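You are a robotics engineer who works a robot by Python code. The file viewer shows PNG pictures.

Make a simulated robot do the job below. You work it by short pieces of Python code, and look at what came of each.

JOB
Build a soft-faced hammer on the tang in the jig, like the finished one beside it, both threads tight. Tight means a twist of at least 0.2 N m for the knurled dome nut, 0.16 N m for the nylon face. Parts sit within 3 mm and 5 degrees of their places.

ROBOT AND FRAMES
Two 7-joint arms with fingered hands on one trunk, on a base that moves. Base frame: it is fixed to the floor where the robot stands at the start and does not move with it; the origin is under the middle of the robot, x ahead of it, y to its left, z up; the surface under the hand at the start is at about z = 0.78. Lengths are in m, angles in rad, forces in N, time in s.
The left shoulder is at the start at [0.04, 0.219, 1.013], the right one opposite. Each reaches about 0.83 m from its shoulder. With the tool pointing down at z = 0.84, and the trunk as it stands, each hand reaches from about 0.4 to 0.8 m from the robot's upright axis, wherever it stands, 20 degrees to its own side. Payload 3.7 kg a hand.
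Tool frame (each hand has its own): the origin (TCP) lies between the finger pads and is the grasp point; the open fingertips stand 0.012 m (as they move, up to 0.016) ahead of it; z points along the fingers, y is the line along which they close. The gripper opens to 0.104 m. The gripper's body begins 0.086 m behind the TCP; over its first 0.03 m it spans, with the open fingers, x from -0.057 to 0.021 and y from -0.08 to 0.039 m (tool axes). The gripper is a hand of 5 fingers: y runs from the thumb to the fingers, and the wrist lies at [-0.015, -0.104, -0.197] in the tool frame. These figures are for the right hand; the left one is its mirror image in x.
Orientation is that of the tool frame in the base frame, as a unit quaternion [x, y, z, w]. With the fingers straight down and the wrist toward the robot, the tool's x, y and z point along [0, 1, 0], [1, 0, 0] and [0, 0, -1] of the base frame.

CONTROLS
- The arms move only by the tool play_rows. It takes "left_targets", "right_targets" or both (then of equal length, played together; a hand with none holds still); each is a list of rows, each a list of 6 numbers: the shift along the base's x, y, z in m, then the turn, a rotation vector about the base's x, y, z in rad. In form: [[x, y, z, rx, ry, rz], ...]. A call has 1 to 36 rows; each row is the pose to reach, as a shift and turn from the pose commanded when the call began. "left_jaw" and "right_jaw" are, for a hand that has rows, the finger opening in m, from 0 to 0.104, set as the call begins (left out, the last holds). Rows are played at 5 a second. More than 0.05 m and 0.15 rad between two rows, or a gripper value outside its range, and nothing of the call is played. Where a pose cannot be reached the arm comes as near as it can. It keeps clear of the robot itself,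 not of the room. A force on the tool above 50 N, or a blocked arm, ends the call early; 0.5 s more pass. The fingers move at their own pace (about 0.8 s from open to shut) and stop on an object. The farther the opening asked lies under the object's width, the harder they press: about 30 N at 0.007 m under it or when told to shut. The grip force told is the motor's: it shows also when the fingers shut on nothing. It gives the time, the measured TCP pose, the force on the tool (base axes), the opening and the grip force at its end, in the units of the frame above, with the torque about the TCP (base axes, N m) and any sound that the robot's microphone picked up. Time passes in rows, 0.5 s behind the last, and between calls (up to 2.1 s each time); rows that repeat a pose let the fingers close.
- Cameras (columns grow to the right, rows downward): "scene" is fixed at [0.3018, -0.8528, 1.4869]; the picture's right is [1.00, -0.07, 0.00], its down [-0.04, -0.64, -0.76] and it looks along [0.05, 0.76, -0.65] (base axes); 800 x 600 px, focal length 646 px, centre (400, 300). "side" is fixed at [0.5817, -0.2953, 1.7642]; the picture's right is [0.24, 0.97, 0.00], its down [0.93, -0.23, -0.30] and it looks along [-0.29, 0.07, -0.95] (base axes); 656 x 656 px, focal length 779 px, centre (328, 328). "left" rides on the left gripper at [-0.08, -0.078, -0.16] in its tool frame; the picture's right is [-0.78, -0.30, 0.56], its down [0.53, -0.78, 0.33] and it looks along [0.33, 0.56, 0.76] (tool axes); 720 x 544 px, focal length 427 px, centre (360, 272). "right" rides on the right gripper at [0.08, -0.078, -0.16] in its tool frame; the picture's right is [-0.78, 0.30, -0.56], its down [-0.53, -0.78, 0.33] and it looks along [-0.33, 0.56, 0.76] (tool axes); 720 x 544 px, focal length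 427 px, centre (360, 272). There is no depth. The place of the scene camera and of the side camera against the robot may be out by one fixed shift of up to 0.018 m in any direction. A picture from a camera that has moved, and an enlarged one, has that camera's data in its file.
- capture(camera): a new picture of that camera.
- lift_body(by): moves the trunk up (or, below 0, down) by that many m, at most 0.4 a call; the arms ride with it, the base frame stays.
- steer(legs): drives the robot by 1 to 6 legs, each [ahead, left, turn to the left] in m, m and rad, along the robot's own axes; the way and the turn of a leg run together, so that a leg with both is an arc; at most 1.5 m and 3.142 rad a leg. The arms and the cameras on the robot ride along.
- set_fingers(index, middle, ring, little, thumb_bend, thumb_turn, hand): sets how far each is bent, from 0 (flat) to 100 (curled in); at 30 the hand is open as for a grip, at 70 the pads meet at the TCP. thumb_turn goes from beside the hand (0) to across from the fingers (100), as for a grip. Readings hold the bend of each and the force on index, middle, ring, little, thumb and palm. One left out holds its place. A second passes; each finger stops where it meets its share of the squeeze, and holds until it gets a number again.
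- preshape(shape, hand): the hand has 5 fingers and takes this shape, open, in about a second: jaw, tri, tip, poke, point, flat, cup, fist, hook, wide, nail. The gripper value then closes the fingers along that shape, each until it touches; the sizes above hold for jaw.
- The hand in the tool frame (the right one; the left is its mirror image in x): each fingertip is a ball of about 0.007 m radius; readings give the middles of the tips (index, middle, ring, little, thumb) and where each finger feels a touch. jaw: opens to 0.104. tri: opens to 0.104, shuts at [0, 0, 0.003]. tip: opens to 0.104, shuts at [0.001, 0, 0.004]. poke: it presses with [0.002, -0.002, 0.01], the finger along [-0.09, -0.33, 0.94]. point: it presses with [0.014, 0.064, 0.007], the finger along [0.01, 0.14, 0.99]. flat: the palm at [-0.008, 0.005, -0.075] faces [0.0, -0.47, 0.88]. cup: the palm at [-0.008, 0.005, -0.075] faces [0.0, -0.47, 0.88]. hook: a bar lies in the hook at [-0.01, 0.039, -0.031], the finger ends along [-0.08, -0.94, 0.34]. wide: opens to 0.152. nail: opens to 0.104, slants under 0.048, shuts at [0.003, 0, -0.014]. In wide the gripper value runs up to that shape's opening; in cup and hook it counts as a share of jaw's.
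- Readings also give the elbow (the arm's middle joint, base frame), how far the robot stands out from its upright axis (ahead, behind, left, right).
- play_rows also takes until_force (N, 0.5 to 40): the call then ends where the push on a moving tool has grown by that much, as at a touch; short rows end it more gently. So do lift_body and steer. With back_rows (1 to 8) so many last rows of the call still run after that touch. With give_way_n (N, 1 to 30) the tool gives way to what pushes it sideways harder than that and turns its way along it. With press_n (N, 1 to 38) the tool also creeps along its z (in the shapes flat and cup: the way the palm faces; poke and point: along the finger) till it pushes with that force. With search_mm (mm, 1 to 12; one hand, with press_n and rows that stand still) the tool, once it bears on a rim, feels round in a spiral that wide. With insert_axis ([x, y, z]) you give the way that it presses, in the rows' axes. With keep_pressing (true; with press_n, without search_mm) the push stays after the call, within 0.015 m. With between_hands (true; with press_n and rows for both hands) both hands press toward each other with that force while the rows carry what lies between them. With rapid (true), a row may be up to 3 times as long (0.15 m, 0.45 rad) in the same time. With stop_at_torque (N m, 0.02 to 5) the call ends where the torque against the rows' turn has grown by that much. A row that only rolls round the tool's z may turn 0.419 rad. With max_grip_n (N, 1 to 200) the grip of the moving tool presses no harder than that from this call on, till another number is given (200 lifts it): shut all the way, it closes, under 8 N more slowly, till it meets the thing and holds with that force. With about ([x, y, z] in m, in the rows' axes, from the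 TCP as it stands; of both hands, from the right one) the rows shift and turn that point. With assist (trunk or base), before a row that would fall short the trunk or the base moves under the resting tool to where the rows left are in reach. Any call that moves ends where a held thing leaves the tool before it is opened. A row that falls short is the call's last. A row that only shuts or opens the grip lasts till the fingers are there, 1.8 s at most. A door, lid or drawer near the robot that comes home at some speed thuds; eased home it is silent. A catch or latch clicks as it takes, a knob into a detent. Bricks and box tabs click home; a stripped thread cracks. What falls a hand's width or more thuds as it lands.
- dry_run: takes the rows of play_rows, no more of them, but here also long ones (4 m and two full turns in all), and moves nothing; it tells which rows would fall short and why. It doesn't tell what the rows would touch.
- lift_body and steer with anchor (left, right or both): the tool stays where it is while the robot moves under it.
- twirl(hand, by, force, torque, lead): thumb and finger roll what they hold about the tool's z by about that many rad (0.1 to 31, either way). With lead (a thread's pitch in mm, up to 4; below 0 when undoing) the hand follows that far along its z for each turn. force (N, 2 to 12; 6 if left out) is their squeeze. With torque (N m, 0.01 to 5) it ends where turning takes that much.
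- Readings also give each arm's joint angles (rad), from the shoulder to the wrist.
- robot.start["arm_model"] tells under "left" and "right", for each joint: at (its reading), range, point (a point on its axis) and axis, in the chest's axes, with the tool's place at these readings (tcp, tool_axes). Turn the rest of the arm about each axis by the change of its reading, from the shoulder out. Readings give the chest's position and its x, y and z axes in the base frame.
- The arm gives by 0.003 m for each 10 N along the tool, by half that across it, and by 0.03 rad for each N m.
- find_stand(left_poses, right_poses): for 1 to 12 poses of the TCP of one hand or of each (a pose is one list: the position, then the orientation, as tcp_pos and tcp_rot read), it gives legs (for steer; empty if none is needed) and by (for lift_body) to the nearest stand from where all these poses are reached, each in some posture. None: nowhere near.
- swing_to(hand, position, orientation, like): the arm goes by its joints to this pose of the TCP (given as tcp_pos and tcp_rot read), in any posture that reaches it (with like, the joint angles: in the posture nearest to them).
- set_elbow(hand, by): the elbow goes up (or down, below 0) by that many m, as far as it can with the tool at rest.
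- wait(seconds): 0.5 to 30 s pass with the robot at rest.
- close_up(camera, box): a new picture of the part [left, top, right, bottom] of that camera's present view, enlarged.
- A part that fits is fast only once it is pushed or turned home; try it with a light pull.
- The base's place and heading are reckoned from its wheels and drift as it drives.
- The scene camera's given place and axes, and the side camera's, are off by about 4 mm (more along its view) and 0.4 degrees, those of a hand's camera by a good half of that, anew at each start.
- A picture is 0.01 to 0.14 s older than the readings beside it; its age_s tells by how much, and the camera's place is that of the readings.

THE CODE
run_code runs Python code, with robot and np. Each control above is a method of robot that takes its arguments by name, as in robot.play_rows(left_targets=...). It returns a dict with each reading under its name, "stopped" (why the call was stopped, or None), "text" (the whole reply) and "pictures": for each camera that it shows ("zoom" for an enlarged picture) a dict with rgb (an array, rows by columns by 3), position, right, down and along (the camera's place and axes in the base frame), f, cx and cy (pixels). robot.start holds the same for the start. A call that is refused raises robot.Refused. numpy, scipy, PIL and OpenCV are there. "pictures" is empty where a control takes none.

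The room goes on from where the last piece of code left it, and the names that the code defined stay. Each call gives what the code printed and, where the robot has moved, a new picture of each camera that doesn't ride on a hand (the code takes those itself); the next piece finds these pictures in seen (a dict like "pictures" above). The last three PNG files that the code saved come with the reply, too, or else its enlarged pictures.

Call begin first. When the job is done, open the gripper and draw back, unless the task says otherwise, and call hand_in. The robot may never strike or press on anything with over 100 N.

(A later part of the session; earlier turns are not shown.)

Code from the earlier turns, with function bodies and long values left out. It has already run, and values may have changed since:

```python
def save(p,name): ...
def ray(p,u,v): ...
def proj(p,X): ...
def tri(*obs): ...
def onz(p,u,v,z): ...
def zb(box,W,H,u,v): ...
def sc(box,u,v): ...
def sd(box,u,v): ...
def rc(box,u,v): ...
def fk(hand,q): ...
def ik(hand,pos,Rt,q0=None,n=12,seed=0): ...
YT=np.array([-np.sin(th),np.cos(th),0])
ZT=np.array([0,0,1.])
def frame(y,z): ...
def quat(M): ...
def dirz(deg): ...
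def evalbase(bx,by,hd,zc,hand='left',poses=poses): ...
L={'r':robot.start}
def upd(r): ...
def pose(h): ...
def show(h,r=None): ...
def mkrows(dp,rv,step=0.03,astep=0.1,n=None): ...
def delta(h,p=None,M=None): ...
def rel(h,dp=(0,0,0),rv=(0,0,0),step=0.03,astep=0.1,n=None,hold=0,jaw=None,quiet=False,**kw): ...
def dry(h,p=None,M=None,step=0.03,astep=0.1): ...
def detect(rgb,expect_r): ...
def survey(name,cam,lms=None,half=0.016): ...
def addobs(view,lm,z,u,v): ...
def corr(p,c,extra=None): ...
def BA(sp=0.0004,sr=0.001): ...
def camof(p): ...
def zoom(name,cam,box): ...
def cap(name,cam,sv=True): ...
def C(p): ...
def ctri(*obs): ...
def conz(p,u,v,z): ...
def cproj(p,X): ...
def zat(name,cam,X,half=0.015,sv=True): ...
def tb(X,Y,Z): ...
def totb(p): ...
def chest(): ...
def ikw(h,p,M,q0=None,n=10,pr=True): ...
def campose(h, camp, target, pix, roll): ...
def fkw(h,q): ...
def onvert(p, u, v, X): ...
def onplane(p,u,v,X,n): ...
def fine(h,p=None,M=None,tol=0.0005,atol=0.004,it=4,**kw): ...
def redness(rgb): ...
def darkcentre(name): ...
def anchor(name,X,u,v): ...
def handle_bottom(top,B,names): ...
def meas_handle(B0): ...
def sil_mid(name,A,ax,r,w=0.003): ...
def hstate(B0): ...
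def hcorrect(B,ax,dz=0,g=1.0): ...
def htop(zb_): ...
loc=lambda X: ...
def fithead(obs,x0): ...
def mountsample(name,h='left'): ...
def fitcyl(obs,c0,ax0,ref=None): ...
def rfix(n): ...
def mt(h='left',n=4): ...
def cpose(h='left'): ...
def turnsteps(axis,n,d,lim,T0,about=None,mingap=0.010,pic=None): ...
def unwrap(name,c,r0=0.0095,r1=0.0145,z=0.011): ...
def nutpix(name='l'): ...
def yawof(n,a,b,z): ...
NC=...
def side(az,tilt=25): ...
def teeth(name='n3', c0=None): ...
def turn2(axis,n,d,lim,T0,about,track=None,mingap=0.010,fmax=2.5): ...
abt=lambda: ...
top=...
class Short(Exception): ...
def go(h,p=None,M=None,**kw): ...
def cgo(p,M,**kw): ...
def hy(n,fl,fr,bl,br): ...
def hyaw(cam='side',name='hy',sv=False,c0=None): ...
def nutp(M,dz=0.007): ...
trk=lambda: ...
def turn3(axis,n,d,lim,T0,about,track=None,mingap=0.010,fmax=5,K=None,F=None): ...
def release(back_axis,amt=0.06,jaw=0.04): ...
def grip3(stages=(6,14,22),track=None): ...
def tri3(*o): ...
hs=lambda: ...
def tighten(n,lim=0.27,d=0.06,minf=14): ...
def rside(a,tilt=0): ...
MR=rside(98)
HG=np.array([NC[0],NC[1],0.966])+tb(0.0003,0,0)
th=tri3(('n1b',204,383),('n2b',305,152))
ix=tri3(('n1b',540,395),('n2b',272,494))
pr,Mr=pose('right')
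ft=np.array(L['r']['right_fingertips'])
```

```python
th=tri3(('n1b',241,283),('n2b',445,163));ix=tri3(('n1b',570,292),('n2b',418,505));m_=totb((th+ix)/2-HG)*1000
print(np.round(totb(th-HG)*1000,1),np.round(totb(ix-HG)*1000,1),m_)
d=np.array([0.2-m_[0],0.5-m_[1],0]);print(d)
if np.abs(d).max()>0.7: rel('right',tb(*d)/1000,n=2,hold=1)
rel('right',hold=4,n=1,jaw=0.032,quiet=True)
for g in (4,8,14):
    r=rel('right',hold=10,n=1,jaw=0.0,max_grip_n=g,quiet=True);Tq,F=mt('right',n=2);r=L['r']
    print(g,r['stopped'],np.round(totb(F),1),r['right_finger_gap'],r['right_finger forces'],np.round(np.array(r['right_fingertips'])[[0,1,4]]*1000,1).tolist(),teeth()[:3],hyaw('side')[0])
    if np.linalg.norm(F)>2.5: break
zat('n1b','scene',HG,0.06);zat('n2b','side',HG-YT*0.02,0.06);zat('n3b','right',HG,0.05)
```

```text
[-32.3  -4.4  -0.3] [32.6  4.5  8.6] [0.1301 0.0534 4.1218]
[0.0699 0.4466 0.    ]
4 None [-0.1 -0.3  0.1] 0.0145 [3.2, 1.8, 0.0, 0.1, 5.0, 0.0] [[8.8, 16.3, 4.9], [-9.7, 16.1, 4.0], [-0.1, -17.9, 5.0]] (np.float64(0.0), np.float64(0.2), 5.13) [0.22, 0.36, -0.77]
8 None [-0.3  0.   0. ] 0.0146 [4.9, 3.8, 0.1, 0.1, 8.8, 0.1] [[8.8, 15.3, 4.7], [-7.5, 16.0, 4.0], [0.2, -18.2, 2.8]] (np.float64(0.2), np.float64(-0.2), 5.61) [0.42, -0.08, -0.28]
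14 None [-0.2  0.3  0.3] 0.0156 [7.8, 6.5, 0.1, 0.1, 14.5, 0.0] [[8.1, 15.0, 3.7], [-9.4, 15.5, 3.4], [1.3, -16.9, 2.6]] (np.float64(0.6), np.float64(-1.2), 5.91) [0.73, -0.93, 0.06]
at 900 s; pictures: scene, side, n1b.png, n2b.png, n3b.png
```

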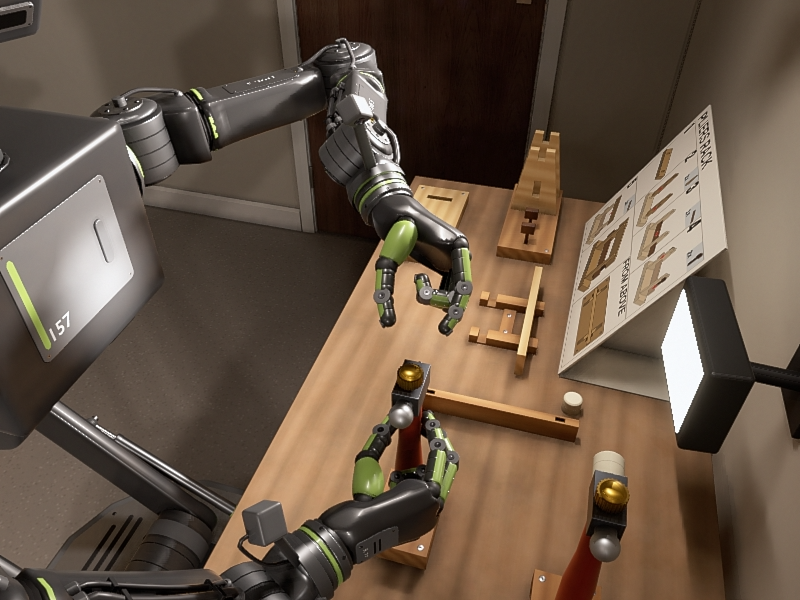

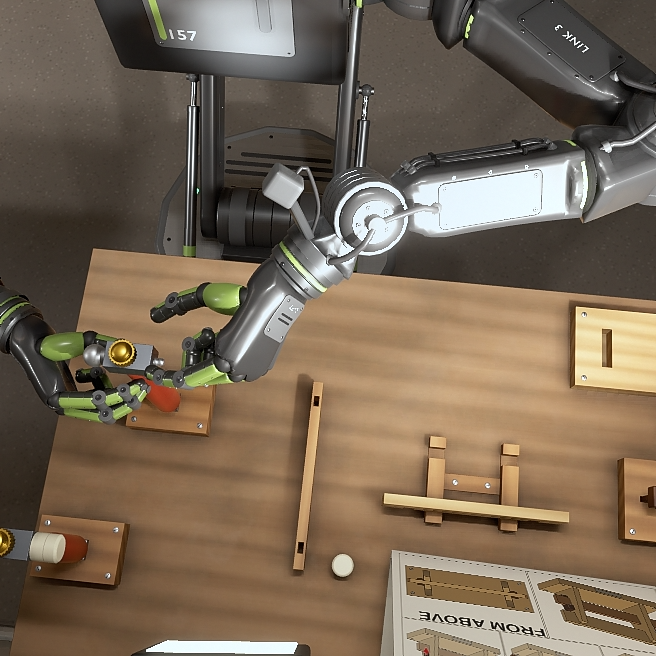

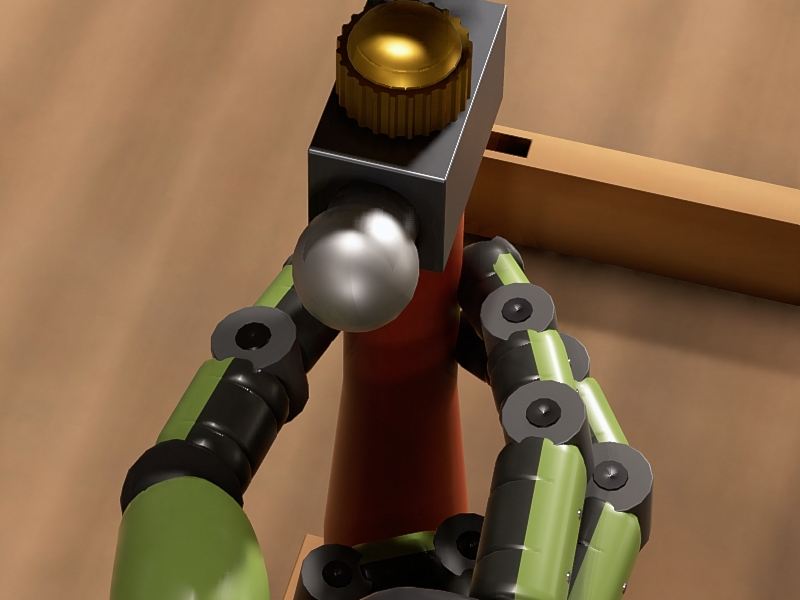

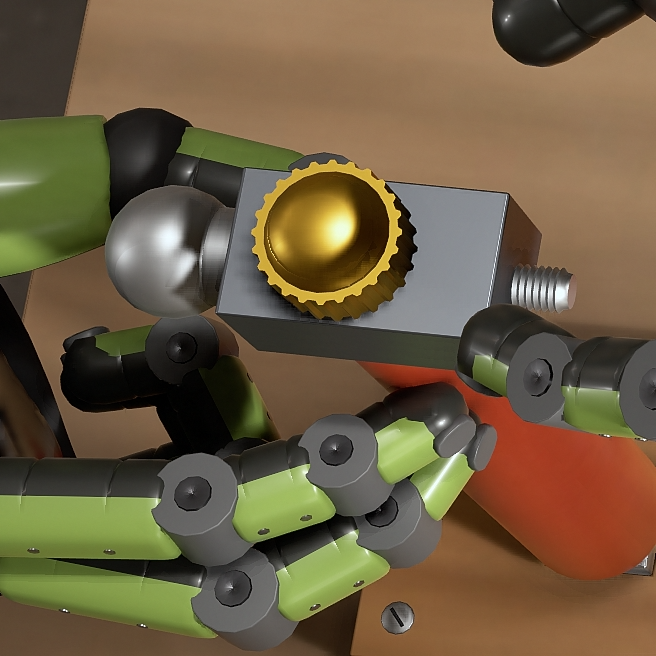

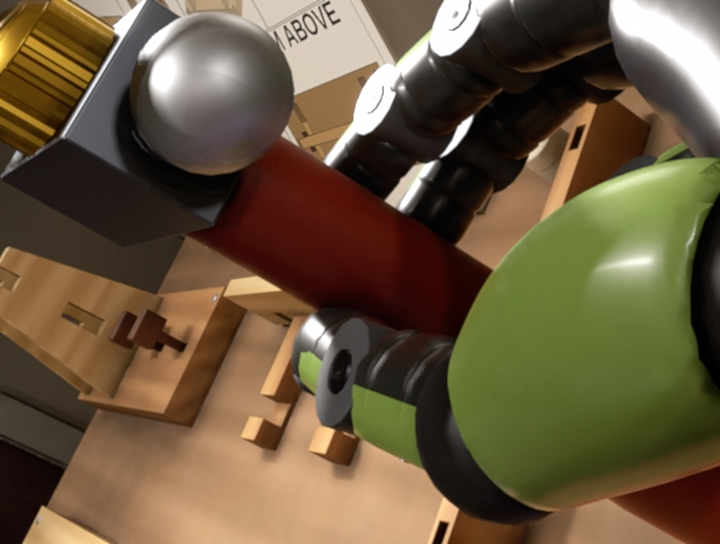

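```python
rel('right',tb(-0.2,0.9,0)/1000,n=2,hold=1)
print(teeth());upd(robot.wait(seconds=6));print(teeth(),hyaw('side'));show('right')
M=side(8)
cgo(nutp(M)-M[:,2]*0.02+[0,0,0.004],M,step=0.01)
cgo(nutp(M)+[0,0,0.001],M,step=0.005,until_force=3)
print(teeth());show('right')
zat('n1b','scene',top,0.04);zat('n2b','side',top,0.04)
```

```text
right t 900.5 stop: None | pos [ 0.3438 -0.4382  0.9659] rot [0.548, 0.446, 0.549, -0.446] F [-0.2, 0.6, -0.9] Tq [0.02, 0.02, 0.0] gap 0.0156 grip 14.1 ff [7.8, 6.6, 0.0, 0.1, 14.5, 0.0] q [-1.159, 2.515, 0.483, 1.866, 1.625, 0.881, 1.641] elb [0.0314, -0.7075, 1.1737]
(np.float64(0.4), np.float64(-0.2), 5.9, np.float64(0.291))
(np.float64(0.2), np.float64(0.0), 5.89, np.float64(0.287)) ([0.35, 0.1, 0.01], 18.6)
right t 906.5 stop: None | pos [ 0.3437 -0.4383  0.9659] rot [0.548, 0.445, 0.549, -0.447] F [0.3, -0.3, -0.3] Tq [0.02, 0.04, -0.04] gap 0.0142 grip 13.9 ff [8.4, 6.1, 0.0, 0.0, 14.8, 0.0] q [-1.159, 2.515, 0.482, 1.868, 1.623, 0.88, 1.642] elb [0.0314, -0.7075, 1.1737]
left t 907.6 stop: None | pos [ 0.3478 -0.4151  1.0486] rot [0.657, 0.531, -0.417, 0.337] F [-0.6, 0.4, 0.8] Tq [0.03, -0.01, 0.02] gap 0.0405 grip 0.1 ff [0.1, 0.1, 0.0, 0.0, 0.0, 0.0] q [1.597, 0.799, -1.494, 2.15, 0.702, -0.728, 2.321] elb [0.2981, 0.084, 1.1004]
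  cerr [-1.3  0.   1.5] [-0.0025 -0.0056  0.0026]
left t 909.2 stop: None | pos [ 0.3432 -0.4322  1.0396] rot [0.654, 0.534, -0.416, 0.337] F [-0.6, -0.4, -0.7] Tq [0.01, 0.02, 0.04] gap 0.0405 grip 0.0 ff [0.0, 0.0, 0.0, 0.0, 0.1, 0.0] q [1.553, 0.735, -1.482, 2.136, 0.627, -0.775, 2.367] elb [0.3117, 0.0629, 1.0916]
  cerr [ 0.3  0.2 -2.1] [-0.0034 -0.0032 -0.0055]
(np.float64(0.2), np.float64(-0.2), 6.27, np.float64(0.29))
right t 909.2 stop: None | pos [ 0.3437 -0.4385  0.9659] rot [0.548, 0.445, 0.55, -0.447] F [-0.8, 0.1, 0.4] Tq [0.02, 0.03, 0.0] gap 0.0143 grip 13.9 ff [8.5, 6.0, 0.1, 0.0, 14.7, 0.0] q [-1.161, 2.552, 0.442, 1.855, 1.646, 0.93, 1.637] elb [0.041, -0.6976, 1.1831]
at 909 s; pictures: scene, side, n1b.png, n2b.png
```

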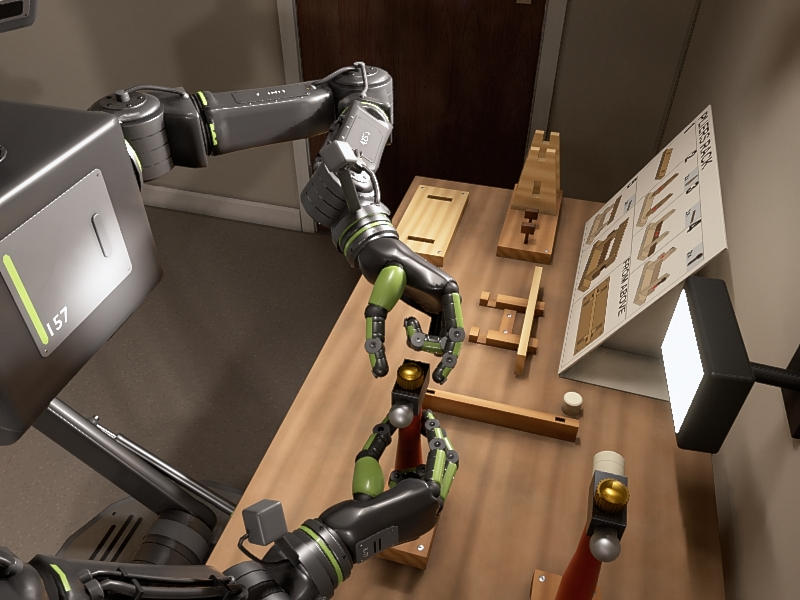

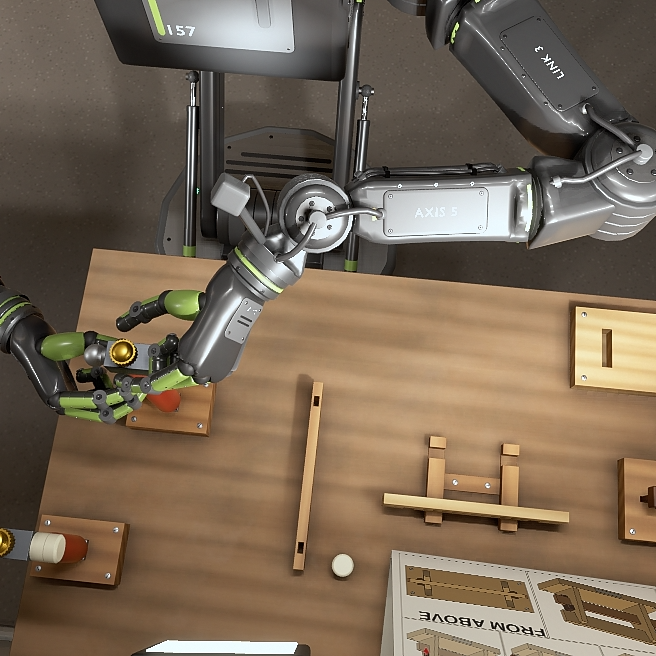

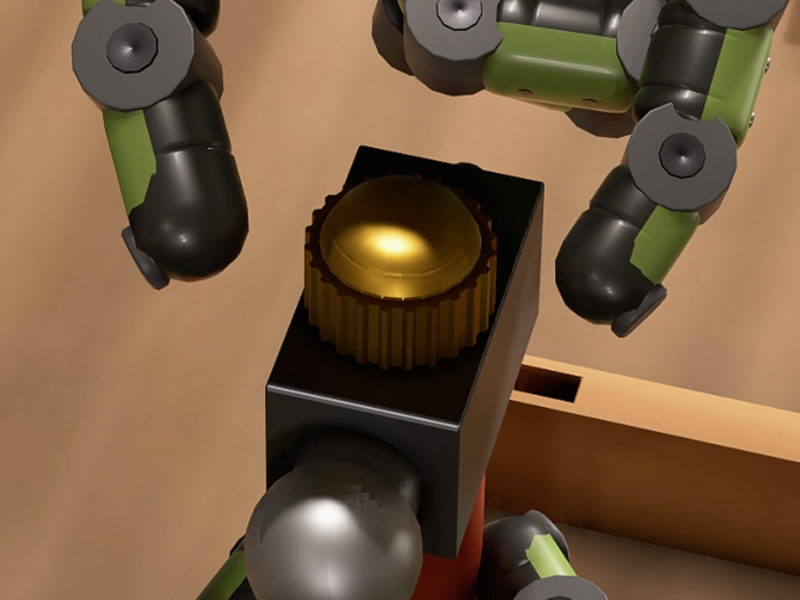

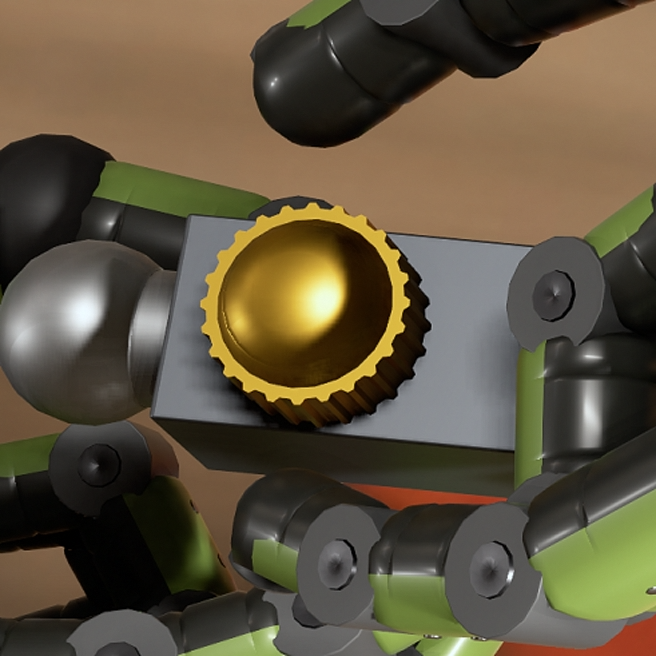

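```python
print(L['r']['chest position'],L['r']['chest axes'],L['r']['robot x, y, heading'])
th=tri3(('n1b',189,222),('n2b',314,85));ix=tri3(('n1b',608,270),('n2b',292,528));m_=totb((th+ix)/2-NC)*1000
print(np.round(totb(th-NC)*1000,1),np.round(totb(ix-NC)*1000,1),np.round(m_,1))
d=np.array([-0.2,-1.3,6.8])-m_;print(d);assert np.abs(d).max()<5
rel('left',tb(*d)/1000,n=3,hold=1,until_force=2)
T0,F0=mt(n=10);print(T0,F0);T0=T0*0.5
ok=grip3((6,14,22),teeth);show('right')
print(L['r']['chest position'],L['r']['chest axes'])
zat('n1b','scene',top,0.04);zat('n2b','side',top,0.04)
```

```text
[-0.1032, -0.2364, 1.0912] [[0.9425, -0.3342, -0.002], [0.3342, 0.9425, 0.0002], [0.0018, -0.0009, 1.0]] [-0.105, -0.2351, -0.336]
[-27.2  -4.3  10.4] [27.2  3.1 10.1] [ 0.  -0.6 10.3]
[-0.2231 -0.6964 -3.4596]
left t 910.9 stop: None | pos [ 0.3422 -0.4329  1.0353] rot [0.654, 0.534, -0.416, 0.338] F [0.4, 0.6, -0.2] Tq [-0.04, 0.03, 0.01] gap 0.0405 grip 0.0 ff [0.0, 0.0, 0.1, 0.0, 0.1, 0.0] q [1.541, 0.73, -1.482, 2.138, 0.613, -0.778, 2.372] elb [0.3065, 0.0596, 1.087]
[ 0.005 -0.004  0.005] [ 0.05   0.035 -0.165]
6 None [-0.012  0.002 -0.012] [ 1.3  0.1 -0.2] 0.0193 [6.7, 0.0, 0.0, 0.0, 5.6, 0.0] [[-1.1, 16.9, 3.4], [0.4, -18.3, 3.7]] (np.float64(-0.4), np.float64(-0.4), 5.94, np.float64(0.24))
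14 None [ 0.012 -0.013 -0.012] [0.9 0.3 0.1] 0.0167 [13.6, 0.1, 0.0, 0.0, 12.8, 0.0] [[-1.1, 16.9, 3.4], [0.0, -18.0, 3.3]] (np.float64(-0.4), np.float64(-0.6), 6.08, np.float64(0.224))
22 None [ 0.002 -0.013 -0.048] [ 0.8 -0.4  1.1] 0.0147 [22.5, 0.0, 0.0, 0.0, 22.0, 0.1] [[-2.1, 15.1, 4.0], [-1.1, -17.9, 2.1]] (np.float64(-0.2), np.float64(-0.4), 6.77, np.float64(0.215))
right t 927.0 stop: None | pos [ 0.3437 -0.4383  0.9657] rot [0.548, 0.446, 0.549, -0.447] F [-1.0, 1.2, 0.1] Tq [0.01, 0.0, 0.03] gap 0.0151 grip 14.4 ff [9.0, 5.4, 0.1, 0.1, 14.3, 0.0] q [-1.162, 2.553, 0.442, 1.855, 1.646, 0.93, 1.637] elb [0.041, -0.6976, 1.1831]
[-0.1031, -0.2363, 1.0912] [[0.9425, -0.3342, -0.0021], [0.3342, 0.9425, 0.0002], [0.0019, -0.0009, 1.0]]
at 927 s; pictures: scene, side, n1b.png, n2b.png
```

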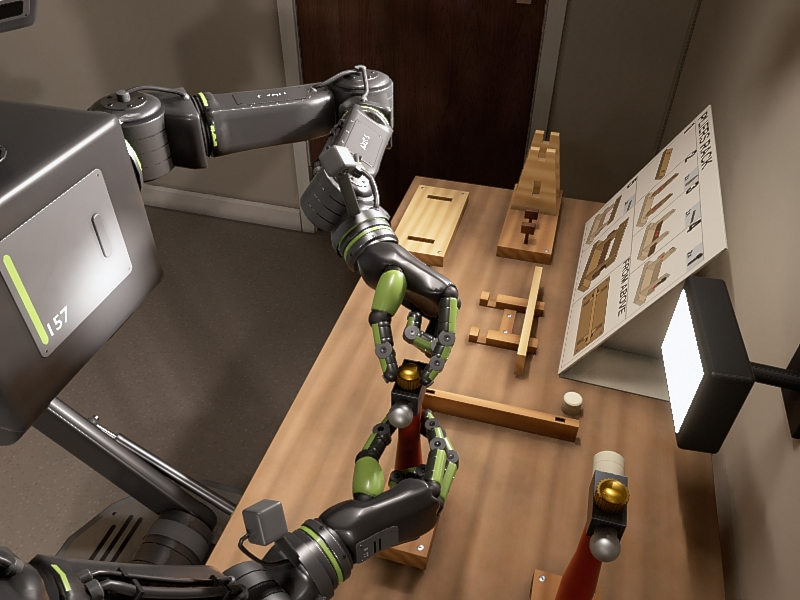

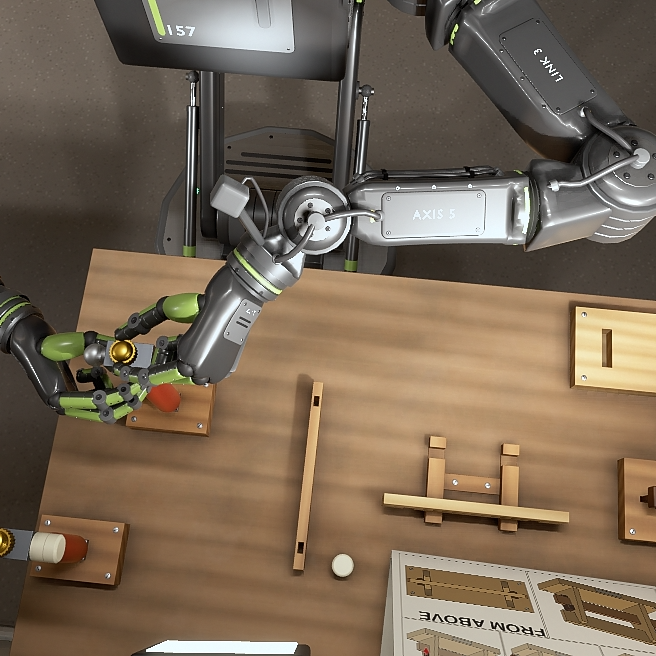

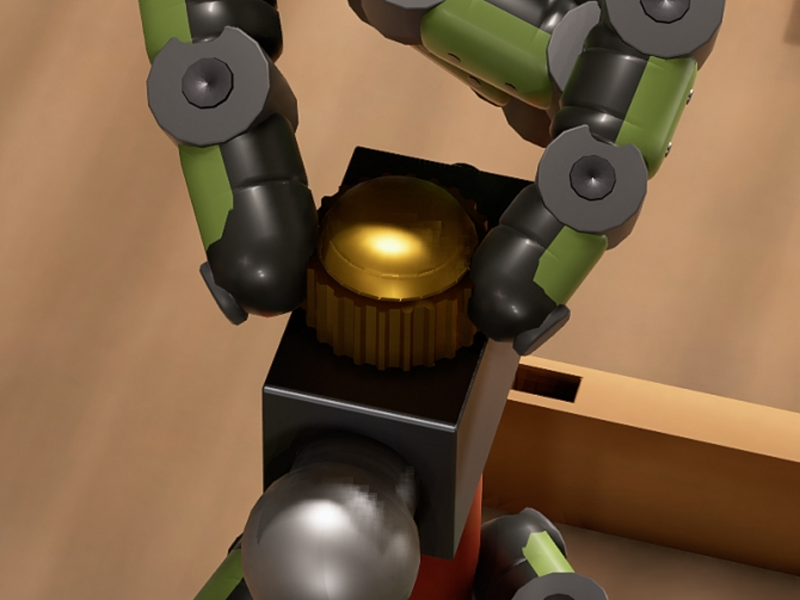

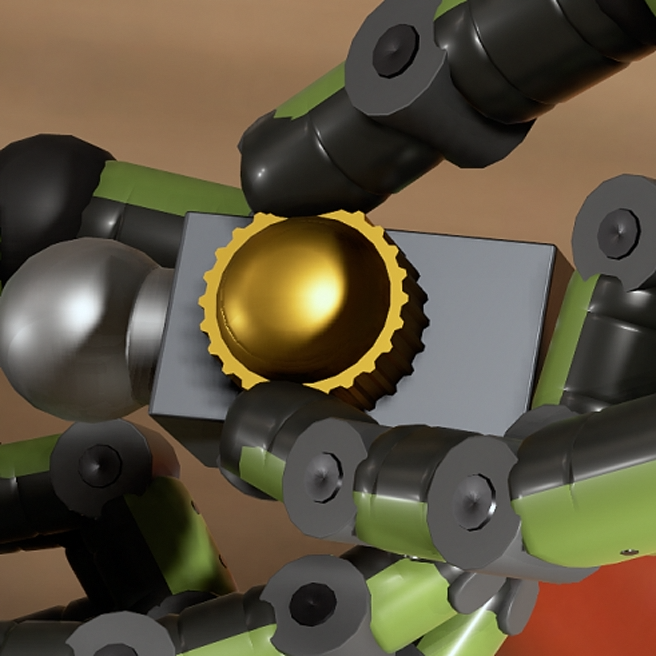

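```python
trk=lambda:([float(x) for x in teeth()[:3]],hyaw('side')[0][2],hyaw('scene')[0][2],L['r']['left_joint angles'][5],'R',L['r']['right_mean force'],L['r']['right_ft_torque'][2],L['r']['right_finger_gap'])
def tighten(n,lim=0.27,d=0.06,minf=15):
    for i in range(n):
        t,_=turn3(-ZT,1,d,lim,T0,abt,trk,mingap=0.005);c=teeth();r=L['r']
        if t>lim or abs(c[1])>2.4 or abs(c[0])>3 or min(r['left_finger forces'][0],r['left_finger forces'][4])<minf or np.linalg.norm(r['left_mean force'])>5: print('halt');break
tighten(5)
zat('n1b','scene',top,0.04);zat('n2b','side',top,0.04)
```

```text
0 None twist 0.006 F [ 0.6 -0.8 -0.2] 22.2 0.0146 22.0 21.3 tips [[-2.1, 15.1, 4.0], [-1.1, -17.9, 2.1]] ([0.4, -0.6, 4.97], -1.3, -1.42, -0.681, 'R', [-0.57, 1.3, 0.19], 0.03, 0.0145)
0 None twist 0.041 F [ 1.4 -0.8 -0.1] 22.1 0.0146 22.4 20.8 tips [[-2.1, 15.1, 4.0], [-1.1, -17.9, 2.1]] ([-0.2, -1.0, 3.46], -2.46, -2.85, -0.593, 'R', [-1.08, 1.04, -0.1], -0.04, 0.0144)
0 None twist 0.083 F [ 2.2 -0.9  0.2] 21.4 0.0146 22.4 20.2 tips [[-2.1, 15.1, 4.0], [-2.3, -17.2, 2.4]] ([-0.6, -0.4, 2.13], -3.44, -3.52, -0.497, 'R', [-1.22, 2.02, -0.28], 0.0, 0.0142)
0 None twist 0.117 F [ 1.6 -1.5 -0.2] 22.2 0.0145 21.9 20.4 tips [[-0.4, 15.1, 4.0], [-1.3, -17.3, 2.3]] ([-0.2, -0.4, 14.43], -3.67, -3.97, -0.368, 'R', [-0.9, 2.39, -0.06], -0.01, 0.0142)
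0 None twist 0.123 F [ 1.9 -1.4 -0.3] 22.0 0.014 22.5 20.6 tips [[0.2, 14.4, 4.1], [-0.5, -18.2, 2.5]] ([-0.8, 0.0, 11.94], -3.76, -3.58, -0.264, 'R', [-0.83, 2.28, 0.34], -0.01, 0.014)
at 942 s; pictures: scene, side, n1b.png, n2b.png
```

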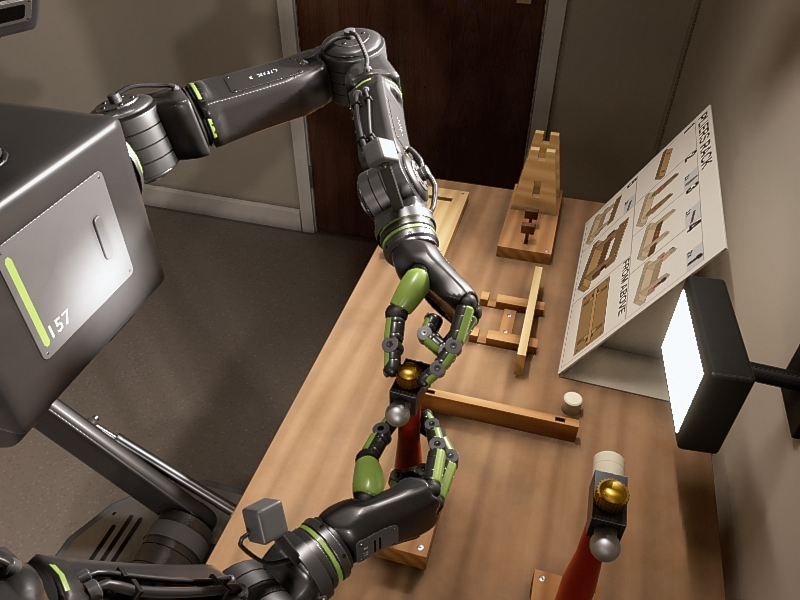

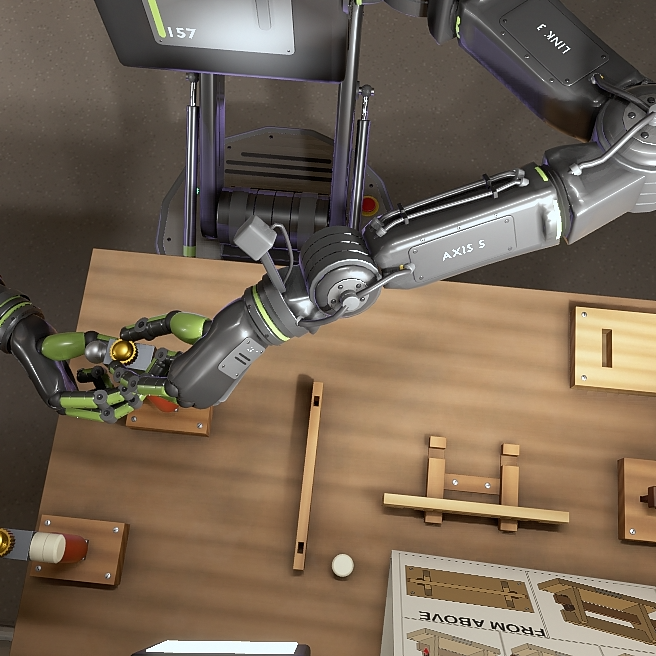

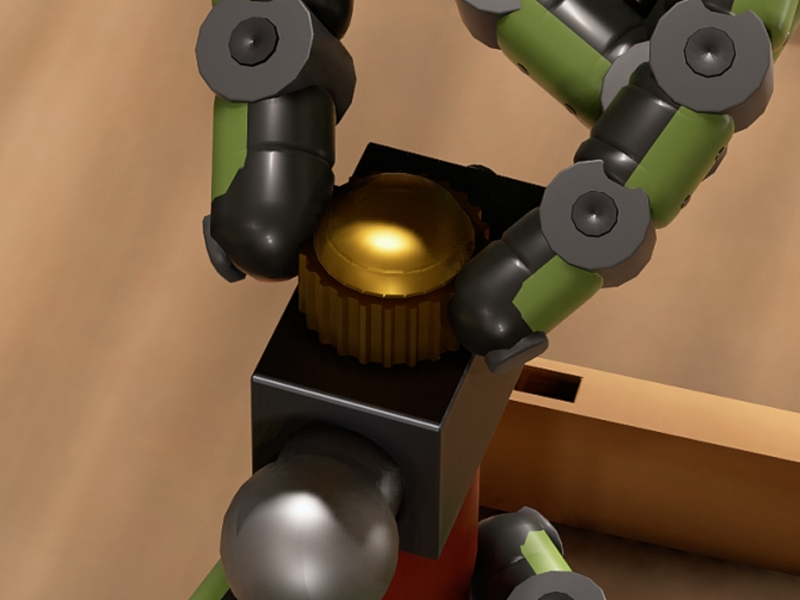

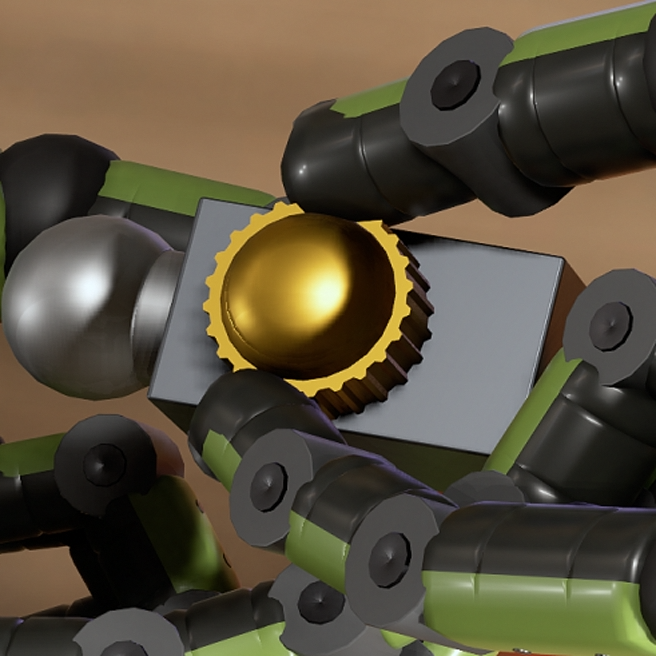

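```python
release(ZT,0.07)
print(teeth(),hyaw('side'),hyaw('scene'))
rel('left',[0,0,0.002],ZT*np.radians(27),astep=0.07,about=list(map(float,abt())))
print(teeth());show('right')
zat('n1b','scene',top,0.04);zat('n2b','side',top,0.04)
```

```text
left t 947.0 stop: None | pos [ 0.3428 -0.4335  1.0353] rot [0.71, 0.453, -0.453, 0.291] F [-1.0, 0.2, 0.4] Tq [0.04, 0.03, -0.01] gap 0.0418 grip 0.1 ff [0.0, 0.1, 0.1, 0.0, 0.0, 0.1] q [1.695, 0.766, -1.663, 1.995, 0.976, -0.387, 2.018] elb [0.2978, 0.0726, 1.1171]
(np.float64(0.6), np.float64(-2.0), 13.57, np.float64(0.278)) ([0.61, -1.78, -2.58], 17.9) ([0.81, -1.87, -2.62], 18.4)
left t 949.0 stop: None | pos [ 0.3422 -0.4339  1.0376] rot [0.587, 0.607, -0.373, 0.384] F [1.4, 0.6, 0.3] Tq [0.0, -0.01, -0.03] gap 0.0418 grip 0.0 ff [0.0, 0.1, 0.1, 0.1, 0.0, 0.0] q [1.525, 0.623, -1.463, 2.227, 0.442, -1.164, 2.608] elb [0.314, 0.0288, 1.0832]
(np.float64(0.8), np.float64(-2.6), 13.83, np.float64(0.285))
right t 949.0 stop: None | pos [ 0.3434 -0.4388  0.9664] rot [0.548, 0.445, 0.55, -0.446] F [-0.4, 0.2, -0.2] Tq [-0.03, -0.01, -0.02] gap 0.0156 grip 13.8 ff [8.7, 5.0, 0.0, 0.0, 14.3, 0.0] q [-1.159, 2.555, 0.44, 1.855, 1.648, 0.934, 1.637] elb [0.041, -0.698, 1.1851]
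at 949 s; pictures: scene, side, n1b.png, n2b.png
```

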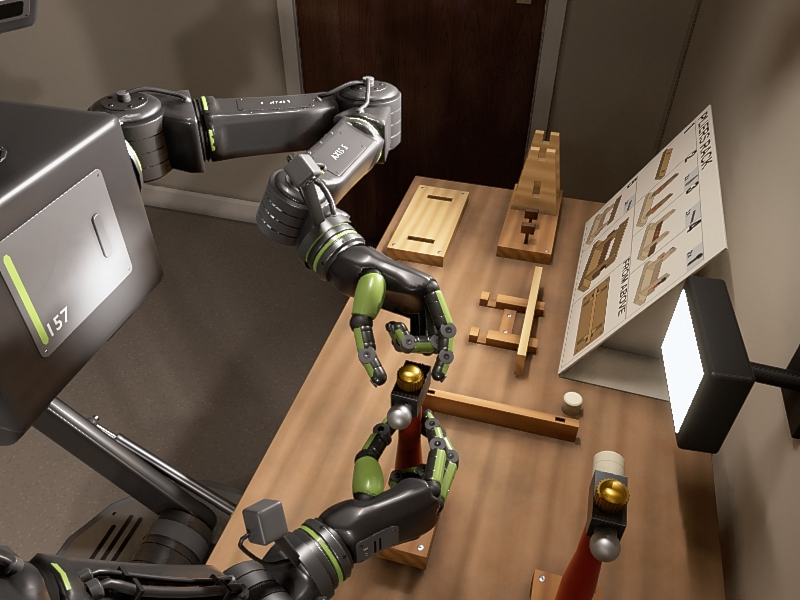

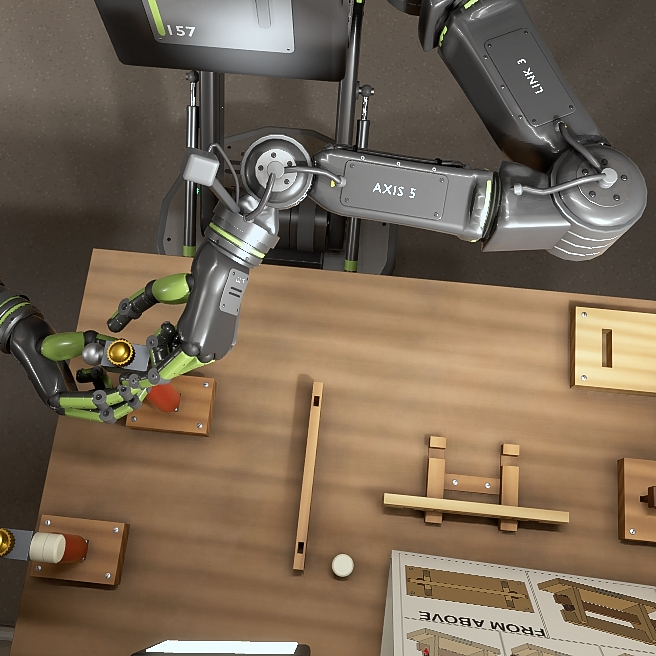

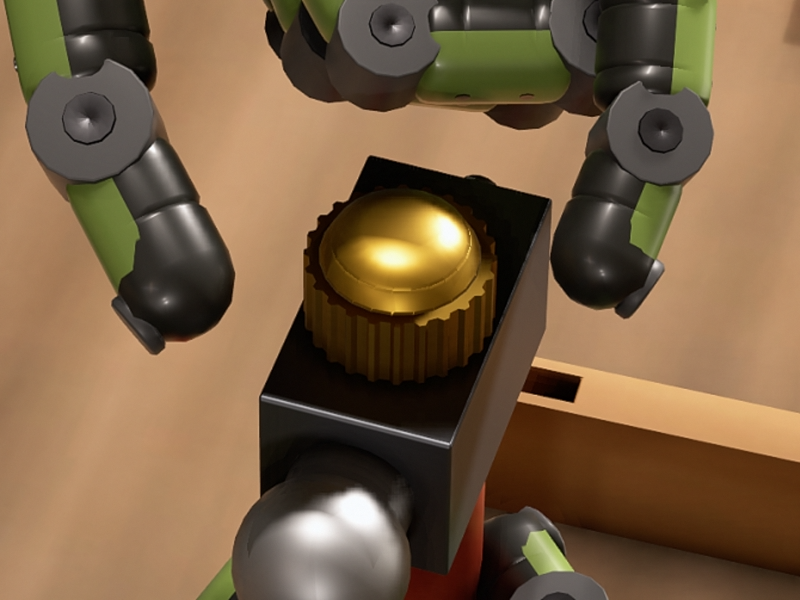

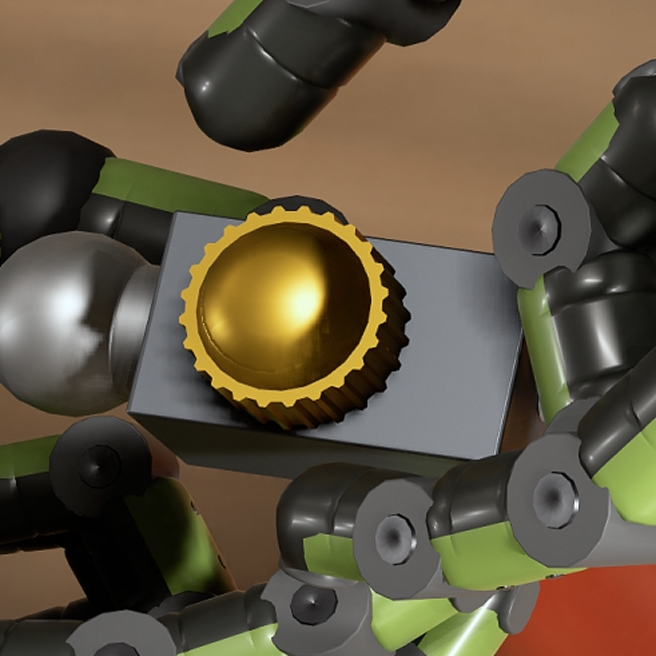

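```python
rel('right',tb(-0.4,2.0,-0.3)/1000,n=3,hold=2)
print(teeth(),hyaw('side'));print(L['r']['chest position'])
zat('n1b','scene',top,0.04);zat('n2b','side',top,0.04)
```

```text
right t 950.2 stop: None | pos [ 0.3433 -0.4358  0.9652] rot [0.548, 0.445, 0.549, -0.446] F [-1.4, 1.2, 0.5] Tq [-0.01, -0.02, 0.0] gap 0.0156 grip 14.0 ff [8.3, 5.4, 0.0, 0.0, 14.4, 0.1] q [-1.159, 2.559, 0.443, 1.859, 1.656, 0.929, 1.632] elb [0.044, -0.6966, 1.1865]
(np.float64(0.8), np.float64(0.0), 13.81, np.float64(0.284)) ([0.78, 0.18, -2.4], 16.9)
[-0.103, -0.236, 1.0915]
at 950 s; pictures: scene, side, n1b.png, n2b.png
```

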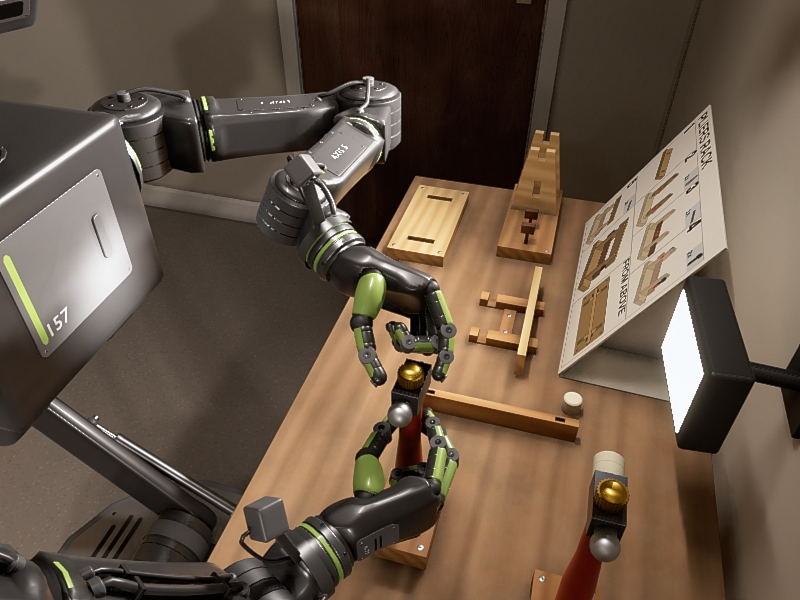

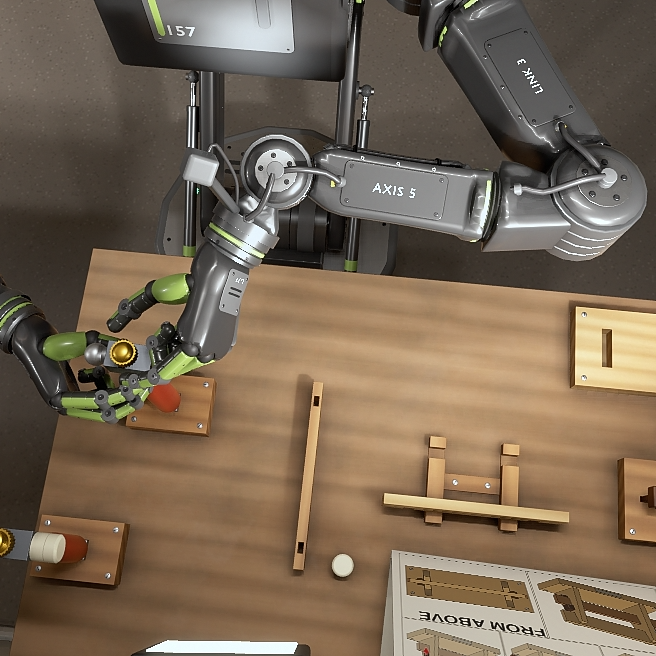

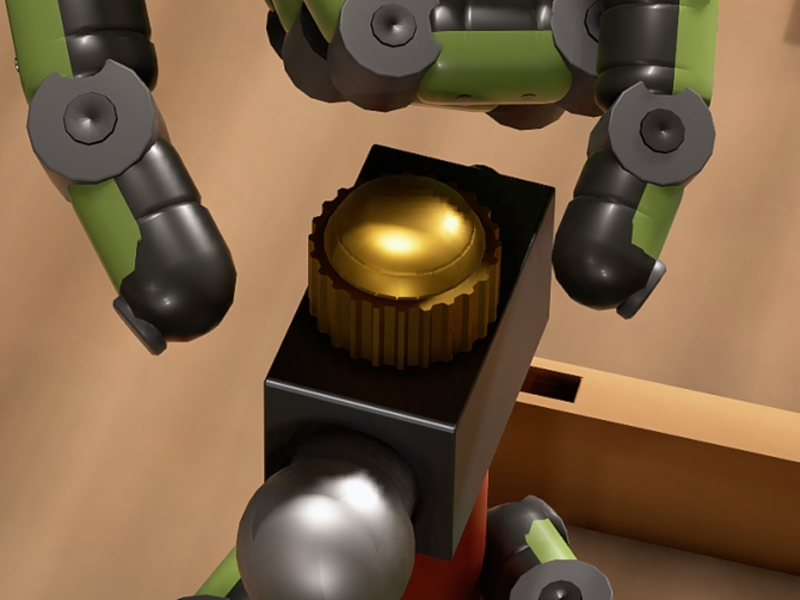

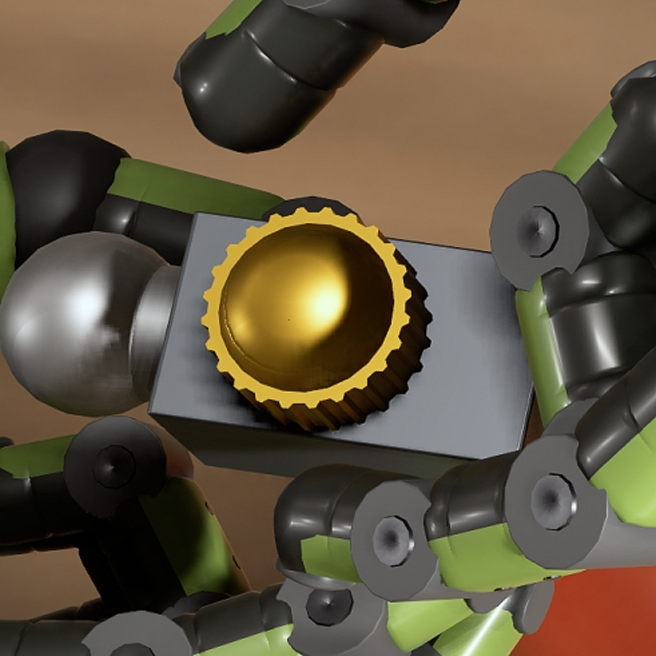

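```python
th=tri3(('n1b',176,281),('n2b',243,92));ix=tri3(('n1b',605,256),('n2b',332,520));m_=totb((th+ix)/2-NC)*1000
print(np.round(totb(th-NC)*1000,1),np.round(totb(ix-NC)*1000,1),np.round(m_,1))
d=np.array([0.9,-1.3,6.6])-m_;print(d);assert np.abs(d).max()<5
rel('left',tb(*d)/1000,n=3,hold=1,until_force=2)
T0,F0=mt(n=10);print(T0,F0);T0=T0*0.5
ok=grip3((6,14,22),teeth)
if min(L['r']['left_finger forces'][0],L['r']['left_finger forces'][4])>17: tighten(9)
zat('n1b','scene',top,0.04);zat('n2b','side',top,0.04)
```

```text
[-26.  -13.2   8.7] [25.7  7.1  8.3] [-0.2 -3.1  8.5]
[ 1.0775  1.7694 -1.9066]
left t 951.2 stop: None | pos [ 0.3434 -0.4326  1.0356] rot [0.586, 0.607, -0.373, 0.386] F [0.1, 0.6, 0.2] Tq [0.0, 0.0, -0.01] gap 0.0418 grip 0.1 ff [0.1, 0.1, 0.0, 0.0, 0.0, 0.1] q [1.522, 0.63, -1.461, 2.227, 0.438, -1.159, 2.604] elb [0.3161, 0.0307, 1.083]
[-0.011  0.013 -0.007] [ 0.049 -0.1   -0.143]
6 None [0.006 0.008 0.024] [-0.4 -0.1  0.1] 0.02 [5.2, 0.0, 0.1, 0.0, 5.7, 0.0] [[-1.0, 16.1, 4.0], [0.6, -17.5, 2.9]] (np.float64(1.0), np.float64(-1.6), 13.66, np.float64(0.235))
14 None [ 0.01  -0.016  0.018] [-0.7 -0.2  0.1] 0.0192 [13.0, 0.0, 0.1, 0.1, 13.8, 0.0] [[-1.0, 16.1, 4.0], [0.6, -17.5, 2.9]] (np.float64(0.8), np.float64(-1.2), 13.42, np.float64(0.22))
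22 None [-0.024  0.008  0.028] [-0.8 -1.  -0. ] 0.0176 [21.4, 0.1, 0.0, 0.0, 22.2, 0.1] [[-0.1, 14.9, 4.3], [0.1, -16.8, 3.0]] (np.float64(1.2), np.float64(-1.4), 13.37, np.float64(0.22))
0 None twist 0.087 F [-0.3 -0.6  0.6] 22.2 0.0175 21.5 22.0 tips [[-0.1, 14.9, 4.3], [0.1, -16.8, 3.0]] ([1.6, -1.6, 12.45], -3.99, -3.25, -1.075, 'R', [0.41, 1.12, 0.17], -0.03, 0.0158)
0 None twist 0.062 F [-0.2  0.2  1.6] 22.1 0.0172 21.4 20.4 tips [[-0.1, 14.9, 4.3], [0.5, -17.0, 3.5]] ([1.4, -2.4, 12.32], -3.41, -3.35, -0.972, 'R', [-0.44, 0.2, 0.27], -0.05, 0.0154)
0 stopped in row 3 (left hand): the held thing left the tool; the commanded pose is now the measured one twist 0.035 F [-2.9  4.   1.8] 22.0 0.0048 60.2 0.0 tips [[-2.7, 2.9, 1.8], [0.2, -4.3, 2.8]] ([4.0, -4.0, 1.95], -0.36, 13.36, -0.881, 'R', [3.1, 4.72, 0.79], 0.05, 0.0053)
halt
at 977 s; pictures: scene, side, n1b.png, n2b.png
```

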